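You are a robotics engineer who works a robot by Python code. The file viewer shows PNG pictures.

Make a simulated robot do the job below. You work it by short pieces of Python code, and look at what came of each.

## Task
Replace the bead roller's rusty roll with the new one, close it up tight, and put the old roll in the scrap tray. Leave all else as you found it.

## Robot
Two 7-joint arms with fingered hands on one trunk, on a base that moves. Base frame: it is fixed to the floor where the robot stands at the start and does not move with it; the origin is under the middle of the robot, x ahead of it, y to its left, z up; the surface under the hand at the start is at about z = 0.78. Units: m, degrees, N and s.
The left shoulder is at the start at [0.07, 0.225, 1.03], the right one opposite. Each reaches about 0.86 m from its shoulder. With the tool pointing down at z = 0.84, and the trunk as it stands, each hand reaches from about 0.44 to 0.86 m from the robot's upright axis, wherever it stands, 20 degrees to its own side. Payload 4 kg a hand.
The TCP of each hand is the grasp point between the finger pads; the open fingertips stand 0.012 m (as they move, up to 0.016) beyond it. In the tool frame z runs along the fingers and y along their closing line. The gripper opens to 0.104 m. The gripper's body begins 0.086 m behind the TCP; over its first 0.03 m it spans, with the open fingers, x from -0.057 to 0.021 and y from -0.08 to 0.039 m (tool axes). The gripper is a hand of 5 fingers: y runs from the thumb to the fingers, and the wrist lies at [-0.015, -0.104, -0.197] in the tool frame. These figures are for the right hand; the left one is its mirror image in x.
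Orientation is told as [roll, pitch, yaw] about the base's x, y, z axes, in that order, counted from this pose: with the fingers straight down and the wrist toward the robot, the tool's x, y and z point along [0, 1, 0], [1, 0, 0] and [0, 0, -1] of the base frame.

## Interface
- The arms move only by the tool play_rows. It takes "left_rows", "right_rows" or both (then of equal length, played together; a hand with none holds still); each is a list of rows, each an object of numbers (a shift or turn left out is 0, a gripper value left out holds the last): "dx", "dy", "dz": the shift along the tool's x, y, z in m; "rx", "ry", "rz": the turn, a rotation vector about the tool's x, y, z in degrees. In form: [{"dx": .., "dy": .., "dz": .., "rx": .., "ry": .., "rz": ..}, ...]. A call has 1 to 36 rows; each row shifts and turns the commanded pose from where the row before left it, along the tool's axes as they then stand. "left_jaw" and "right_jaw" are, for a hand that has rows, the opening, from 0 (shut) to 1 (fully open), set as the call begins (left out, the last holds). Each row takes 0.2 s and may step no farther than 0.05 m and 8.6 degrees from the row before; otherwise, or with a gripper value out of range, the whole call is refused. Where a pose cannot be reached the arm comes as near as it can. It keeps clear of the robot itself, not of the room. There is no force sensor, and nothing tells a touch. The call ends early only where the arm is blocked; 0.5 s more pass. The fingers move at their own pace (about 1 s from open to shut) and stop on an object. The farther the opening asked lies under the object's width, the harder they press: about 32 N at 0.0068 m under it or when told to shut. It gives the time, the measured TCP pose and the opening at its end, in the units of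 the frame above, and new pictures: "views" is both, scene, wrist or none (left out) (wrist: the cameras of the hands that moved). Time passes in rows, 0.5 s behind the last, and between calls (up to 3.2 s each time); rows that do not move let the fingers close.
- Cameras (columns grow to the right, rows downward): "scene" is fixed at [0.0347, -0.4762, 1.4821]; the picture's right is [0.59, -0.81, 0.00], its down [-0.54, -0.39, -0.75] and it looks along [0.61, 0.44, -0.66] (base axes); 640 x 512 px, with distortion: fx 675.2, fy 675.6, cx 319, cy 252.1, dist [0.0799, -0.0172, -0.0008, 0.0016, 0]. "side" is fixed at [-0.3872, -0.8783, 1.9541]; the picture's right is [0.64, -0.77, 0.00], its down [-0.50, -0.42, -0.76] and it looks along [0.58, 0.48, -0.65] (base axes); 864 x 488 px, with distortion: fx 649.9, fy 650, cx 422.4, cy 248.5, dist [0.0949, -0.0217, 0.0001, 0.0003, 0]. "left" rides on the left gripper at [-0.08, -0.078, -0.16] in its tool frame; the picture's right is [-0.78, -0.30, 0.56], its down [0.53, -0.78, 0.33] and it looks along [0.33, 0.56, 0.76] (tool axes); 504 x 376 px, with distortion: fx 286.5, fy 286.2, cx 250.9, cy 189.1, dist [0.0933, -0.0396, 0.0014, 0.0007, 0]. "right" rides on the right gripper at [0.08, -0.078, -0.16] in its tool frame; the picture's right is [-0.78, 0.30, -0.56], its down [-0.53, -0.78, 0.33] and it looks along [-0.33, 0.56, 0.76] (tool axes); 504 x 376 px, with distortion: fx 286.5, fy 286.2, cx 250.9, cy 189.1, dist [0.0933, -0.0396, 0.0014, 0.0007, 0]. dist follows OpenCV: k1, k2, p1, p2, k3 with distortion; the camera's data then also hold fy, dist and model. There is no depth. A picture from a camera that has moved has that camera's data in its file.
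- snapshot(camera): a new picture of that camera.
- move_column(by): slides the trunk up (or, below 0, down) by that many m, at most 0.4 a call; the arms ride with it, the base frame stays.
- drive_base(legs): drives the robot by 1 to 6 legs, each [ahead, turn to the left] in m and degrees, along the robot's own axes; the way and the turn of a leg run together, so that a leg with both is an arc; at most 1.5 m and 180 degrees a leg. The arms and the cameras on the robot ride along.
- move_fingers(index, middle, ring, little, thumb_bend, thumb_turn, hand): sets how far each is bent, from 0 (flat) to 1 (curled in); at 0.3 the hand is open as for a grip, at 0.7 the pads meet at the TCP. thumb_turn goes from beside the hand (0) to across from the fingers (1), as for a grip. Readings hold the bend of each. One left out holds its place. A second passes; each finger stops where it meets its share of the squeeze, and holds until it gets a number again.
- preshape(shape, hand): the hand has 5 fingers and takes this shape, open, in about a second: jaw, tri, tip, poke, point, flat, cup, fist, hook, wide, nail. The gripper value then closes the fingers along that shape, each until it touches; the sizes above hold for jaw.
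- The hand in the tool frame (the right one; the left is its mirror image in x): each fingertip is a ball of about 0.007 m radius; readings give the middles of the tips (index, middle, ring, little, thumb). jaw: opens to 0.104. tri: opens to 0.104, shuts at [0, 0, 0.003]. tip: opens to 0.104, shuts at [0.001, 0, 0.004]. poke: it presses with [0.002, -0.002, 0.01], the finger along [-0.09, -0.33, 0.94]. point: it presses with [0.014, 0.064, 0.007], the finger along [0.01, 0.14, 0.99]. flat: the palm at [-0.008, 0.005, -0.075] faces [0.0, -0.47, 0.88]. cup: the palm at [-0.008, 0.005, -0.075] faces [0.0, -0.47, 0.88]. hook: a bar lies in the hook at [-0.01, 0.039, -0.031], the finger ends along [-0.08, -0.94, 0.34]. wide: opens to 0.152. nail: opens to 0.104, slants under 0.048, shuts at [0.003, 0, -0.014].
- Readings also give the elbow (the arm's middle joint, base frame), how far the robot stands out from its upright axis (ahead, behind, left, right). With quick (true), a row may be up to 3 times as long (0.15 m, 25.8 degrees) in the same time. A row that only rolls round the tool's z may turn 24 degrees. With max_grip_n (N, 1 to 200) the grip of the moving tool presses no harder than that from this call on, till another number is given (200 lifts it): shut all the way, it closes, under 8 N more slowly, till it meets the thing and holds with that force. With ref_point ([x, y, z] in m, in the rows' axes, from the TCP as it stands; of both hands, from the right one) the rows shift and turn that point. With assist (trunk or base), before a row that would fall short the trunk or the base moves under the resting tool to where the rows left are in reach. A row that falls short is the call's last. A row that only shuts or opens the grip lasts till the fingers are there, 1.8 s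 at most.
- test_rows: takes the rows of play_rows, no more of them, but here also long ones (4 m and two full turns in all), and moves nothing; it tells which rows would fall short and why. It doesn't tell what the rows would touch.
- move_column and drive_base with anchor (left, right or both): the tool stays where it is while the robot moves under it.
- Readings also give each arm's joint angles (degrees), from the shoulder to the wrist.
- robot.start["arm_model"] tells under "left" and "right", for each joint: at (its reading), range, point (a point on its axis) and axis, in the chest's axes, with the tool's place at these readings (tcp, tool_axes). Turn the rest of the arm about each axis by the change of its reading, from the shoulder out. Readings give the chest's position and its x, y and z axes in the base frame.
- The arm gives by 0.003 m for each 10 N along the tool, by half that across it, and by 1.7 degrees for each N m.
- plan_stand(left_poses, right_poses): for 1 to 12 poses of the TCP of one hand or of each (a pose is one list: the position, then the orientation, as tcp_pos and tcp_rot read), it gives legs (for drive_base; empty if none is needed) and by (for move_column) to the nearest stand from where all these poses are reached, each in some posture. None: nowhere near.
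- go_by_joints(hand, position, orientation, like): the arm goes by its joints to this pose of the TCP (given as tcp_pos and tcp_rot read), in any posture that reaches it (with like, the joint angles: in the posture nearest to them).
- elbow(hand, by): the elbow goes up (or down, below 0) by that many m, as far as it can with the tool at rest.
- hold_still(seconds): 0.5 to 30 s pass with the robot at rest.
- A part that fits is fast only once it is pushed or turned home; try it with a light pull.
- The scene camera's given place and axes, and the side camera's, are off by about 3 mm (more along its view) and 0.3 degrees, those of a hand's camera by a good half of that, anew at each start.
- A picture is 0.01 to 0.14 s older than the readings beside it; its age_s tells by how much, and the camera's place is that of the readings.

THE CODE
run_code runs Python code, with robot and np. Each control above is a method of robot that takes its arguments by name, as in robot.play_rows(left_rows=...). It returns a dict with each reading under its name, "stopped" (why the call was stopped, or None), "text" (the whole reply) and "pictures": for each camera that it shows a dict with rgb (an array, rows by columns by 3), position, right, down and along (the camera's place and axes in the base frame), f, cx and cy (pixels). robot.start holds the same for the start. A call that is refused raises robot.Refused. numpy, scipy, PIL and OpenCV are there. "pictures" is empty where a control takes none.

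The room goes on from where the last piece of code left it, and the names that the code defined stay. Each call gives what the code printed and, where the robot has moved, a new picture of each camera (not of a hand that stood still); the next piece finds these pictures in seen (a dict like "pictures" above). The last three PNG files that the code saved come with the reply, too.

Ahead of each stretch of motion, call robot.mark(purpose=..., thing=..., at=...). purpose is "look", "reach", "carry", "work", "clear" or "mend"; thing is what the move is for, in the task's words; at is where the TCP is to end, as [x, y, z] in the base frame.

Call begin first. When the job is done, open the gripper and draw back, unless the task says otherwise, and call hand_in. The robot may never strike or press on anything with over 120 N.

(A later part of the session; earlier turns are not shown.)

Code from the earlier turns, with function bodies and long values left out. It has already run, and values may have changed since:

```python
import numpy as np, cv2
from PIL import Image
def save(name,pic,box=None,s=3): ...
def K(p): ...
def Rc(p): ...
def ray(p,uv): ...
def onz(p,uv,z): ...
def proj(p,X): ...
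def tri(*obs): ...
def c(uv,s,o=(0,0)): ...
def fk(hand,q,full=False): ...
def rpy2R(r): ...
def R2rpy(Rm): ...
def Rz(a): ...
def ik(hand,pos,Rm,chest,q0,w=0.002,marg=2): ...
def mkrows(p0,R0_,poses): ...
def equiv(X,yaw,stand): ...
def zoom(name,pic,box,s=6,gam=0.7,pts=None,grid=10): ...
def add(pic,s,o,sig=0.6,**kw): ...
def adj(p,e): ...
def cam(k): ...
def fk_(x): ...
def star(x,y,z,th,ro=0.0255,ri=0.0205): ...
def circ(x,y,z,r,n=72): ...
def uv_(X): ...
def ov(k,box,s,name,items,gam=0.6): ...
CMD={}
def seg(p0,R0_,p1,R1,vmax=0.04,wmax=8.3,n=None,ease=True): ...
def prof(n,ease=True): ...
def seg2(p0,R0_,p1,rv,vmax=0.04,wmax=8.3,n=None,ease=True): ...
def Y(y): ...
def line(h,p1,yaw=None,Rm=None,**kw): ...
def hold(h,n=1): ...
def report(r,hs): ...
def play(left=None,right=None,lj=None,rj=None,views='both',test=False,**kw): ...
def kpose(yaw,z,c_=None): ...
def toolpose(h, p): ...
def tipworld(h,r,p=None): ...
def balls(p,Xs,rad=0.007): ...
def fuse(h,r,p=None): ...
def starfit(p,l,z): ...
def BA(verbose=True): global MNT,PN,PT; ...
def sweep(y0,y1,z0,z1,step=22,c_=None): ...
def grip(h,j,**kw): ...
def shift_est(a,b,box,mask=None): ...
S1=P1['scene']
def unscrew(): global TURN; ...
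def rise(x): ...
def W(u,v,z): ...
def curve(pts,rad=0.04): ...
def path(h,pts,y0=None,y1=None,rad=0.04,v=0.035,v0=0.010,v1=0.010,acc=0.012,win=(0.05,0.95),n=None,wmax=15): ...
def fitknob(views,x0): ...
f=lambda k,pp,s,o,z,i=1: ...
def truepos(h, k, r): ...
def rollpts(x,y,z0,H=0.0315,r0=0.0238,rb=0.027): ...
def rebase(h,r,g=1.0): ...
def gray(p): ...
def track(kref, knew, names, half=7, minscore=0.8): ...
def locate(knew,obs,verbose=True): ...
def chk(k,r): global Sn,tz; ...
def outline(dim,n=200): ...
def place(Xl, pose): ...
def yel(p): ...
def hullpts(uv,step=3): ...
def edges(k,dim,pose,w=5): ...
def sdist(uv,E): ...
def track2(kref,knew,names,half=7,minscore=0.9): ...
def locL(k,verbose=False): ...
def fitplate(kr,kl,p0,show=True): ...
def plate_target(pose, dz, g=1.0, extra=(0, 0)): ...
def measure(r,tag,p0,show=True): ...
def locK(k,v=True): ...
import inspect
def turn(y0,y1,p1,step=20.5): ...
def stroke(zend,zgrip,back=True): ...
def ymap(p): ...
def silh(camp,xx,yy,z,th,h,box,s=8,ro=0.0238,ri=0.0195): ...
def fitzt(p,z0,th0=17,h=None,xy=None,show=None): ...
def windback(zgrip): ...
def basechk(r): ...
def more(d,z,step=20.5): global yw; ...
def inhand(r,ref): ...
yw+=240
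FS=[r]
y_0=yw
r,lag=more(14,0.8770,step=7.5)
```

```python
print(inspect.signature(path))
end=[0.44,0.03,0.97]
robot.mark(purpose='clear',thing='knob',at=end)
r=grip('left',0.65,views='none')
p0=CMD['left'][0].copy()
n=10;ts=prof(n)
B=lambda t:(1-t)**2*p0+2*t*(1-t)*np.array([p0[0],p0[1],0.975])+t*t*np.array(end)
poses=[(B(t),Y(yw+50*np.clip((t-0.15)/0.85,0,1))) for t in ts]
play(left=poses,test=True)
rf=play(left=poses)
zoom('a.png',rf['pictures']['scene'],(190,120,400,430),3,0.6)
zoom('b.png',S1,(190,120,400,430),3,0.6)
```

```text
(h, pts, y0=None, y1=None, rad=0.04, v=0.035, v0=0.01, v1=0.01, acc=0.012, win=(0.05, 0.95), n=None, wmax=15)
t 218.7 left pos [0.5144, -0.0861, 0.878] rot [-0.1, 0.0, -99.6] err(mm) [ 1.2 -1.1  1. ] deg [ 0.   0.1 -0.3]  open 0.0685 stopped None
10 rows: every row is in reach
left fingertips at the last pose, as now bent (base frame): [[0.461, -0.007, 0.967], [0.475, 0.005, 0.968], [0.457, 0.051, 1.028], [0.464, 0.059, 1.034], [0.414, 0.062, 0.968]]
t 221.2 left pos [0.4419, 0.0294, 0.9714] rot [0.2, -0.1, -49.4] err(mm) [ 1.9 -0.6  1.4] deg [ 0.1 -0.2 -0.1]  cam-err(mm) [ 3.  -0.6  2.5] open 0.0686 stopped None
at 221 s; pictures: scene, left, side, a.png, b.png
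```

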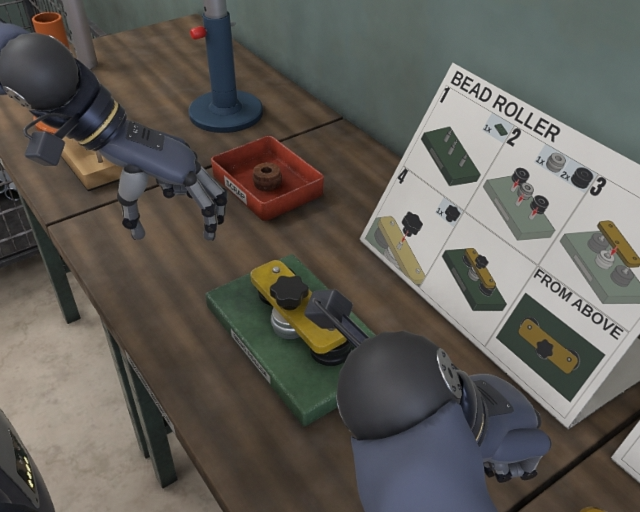

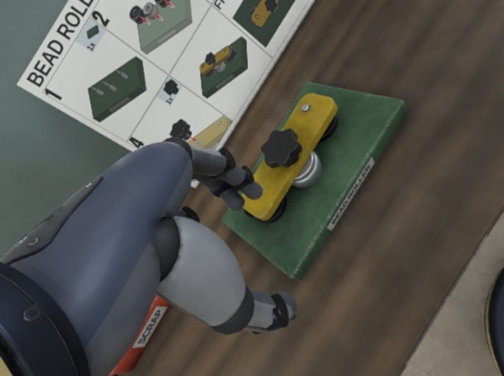

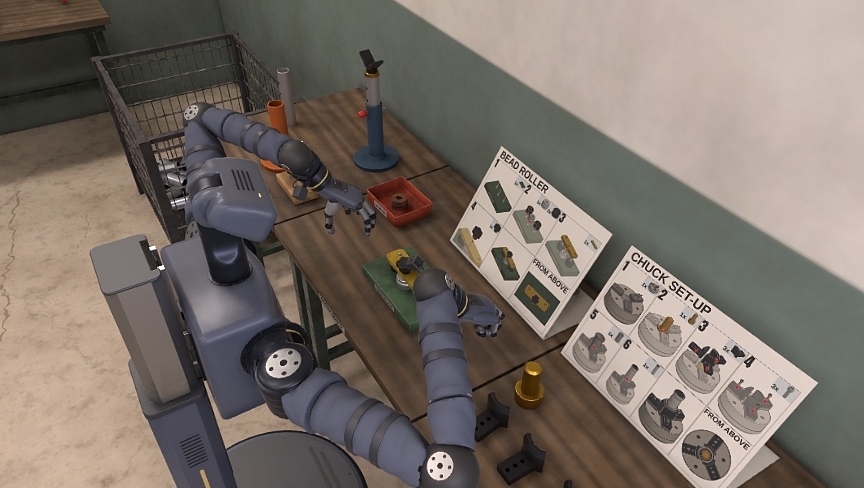

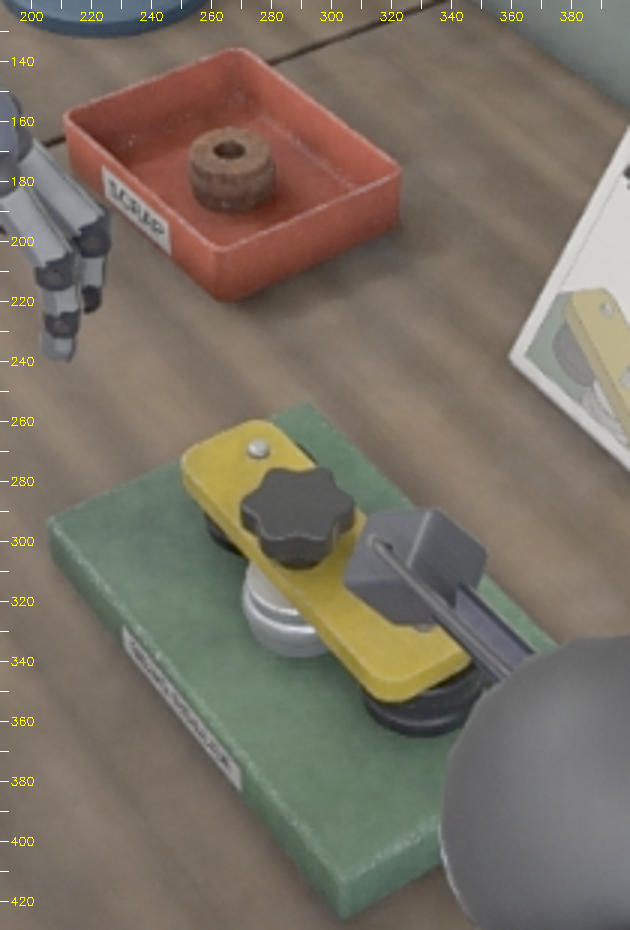

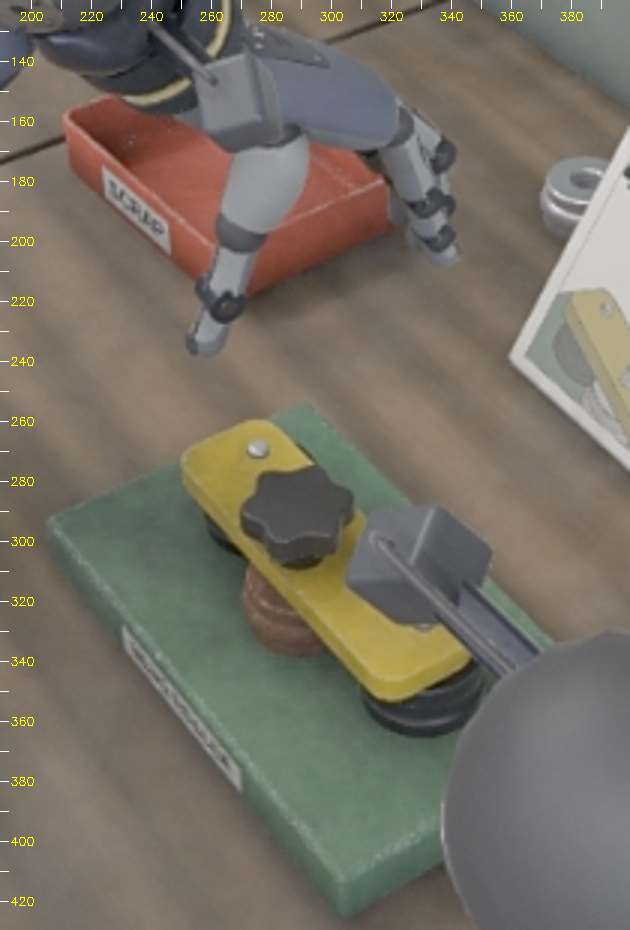

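```python
s0=robot.start['pictures'];e1=seen
for k in('side','scene'):
    a=s0[k]['rgb'];b=e1[k]['rgb']
    Image.fromarray(np.concatenate([a,b],0 if k=='side' else 1)).save(k+'_cmp.png')
print('knob',fitzt(rf['pictures']['scene'],0.882,th0=4,h=0.011),'start',fitzt(S1,0.882,h=0.011))
```

```text
knob (array([882.44,   6.67,  13.83,  -0.19]), np.float64(7.15)) start (array([882.36,  17.66,  14.38,  -0.44]), np.float64(6.69))
at 221 s; pictures: side_cmp.png, scene_cmp.png
```

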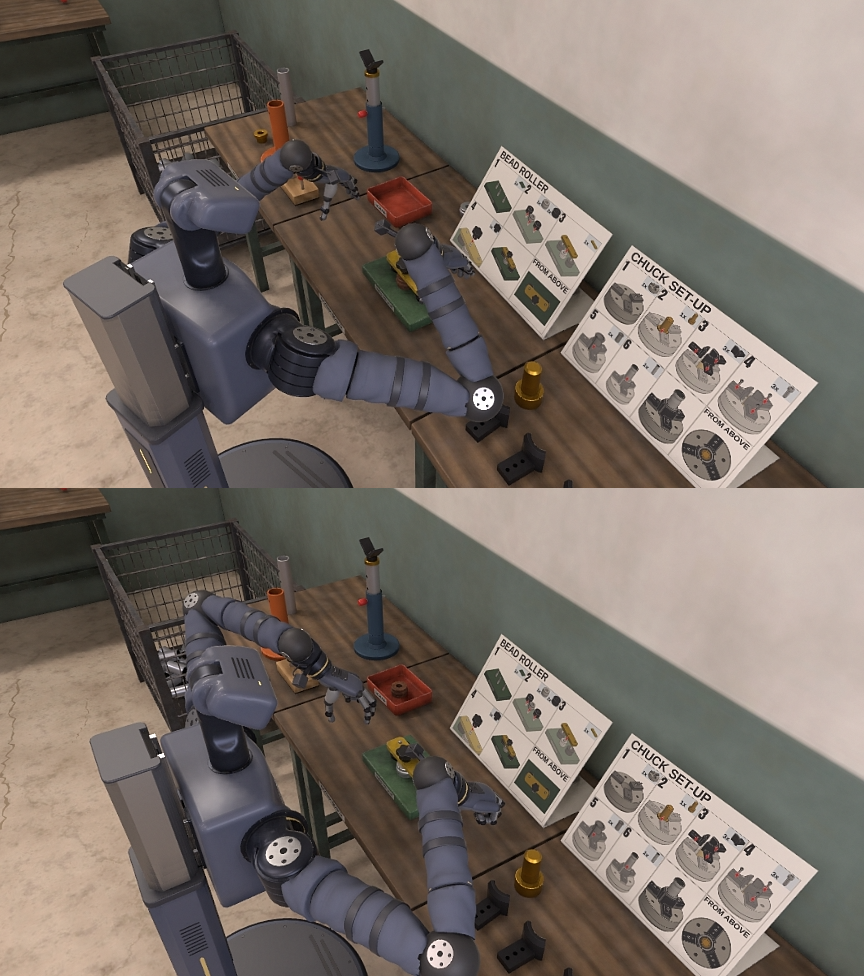

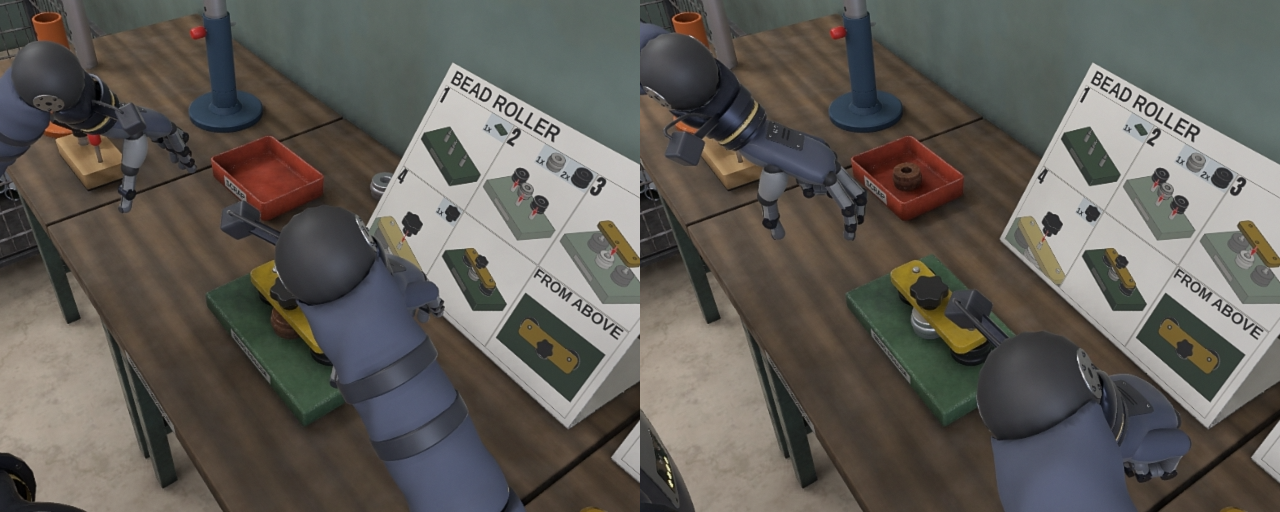

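Request:
hand_in()

```text
Handed in.
```

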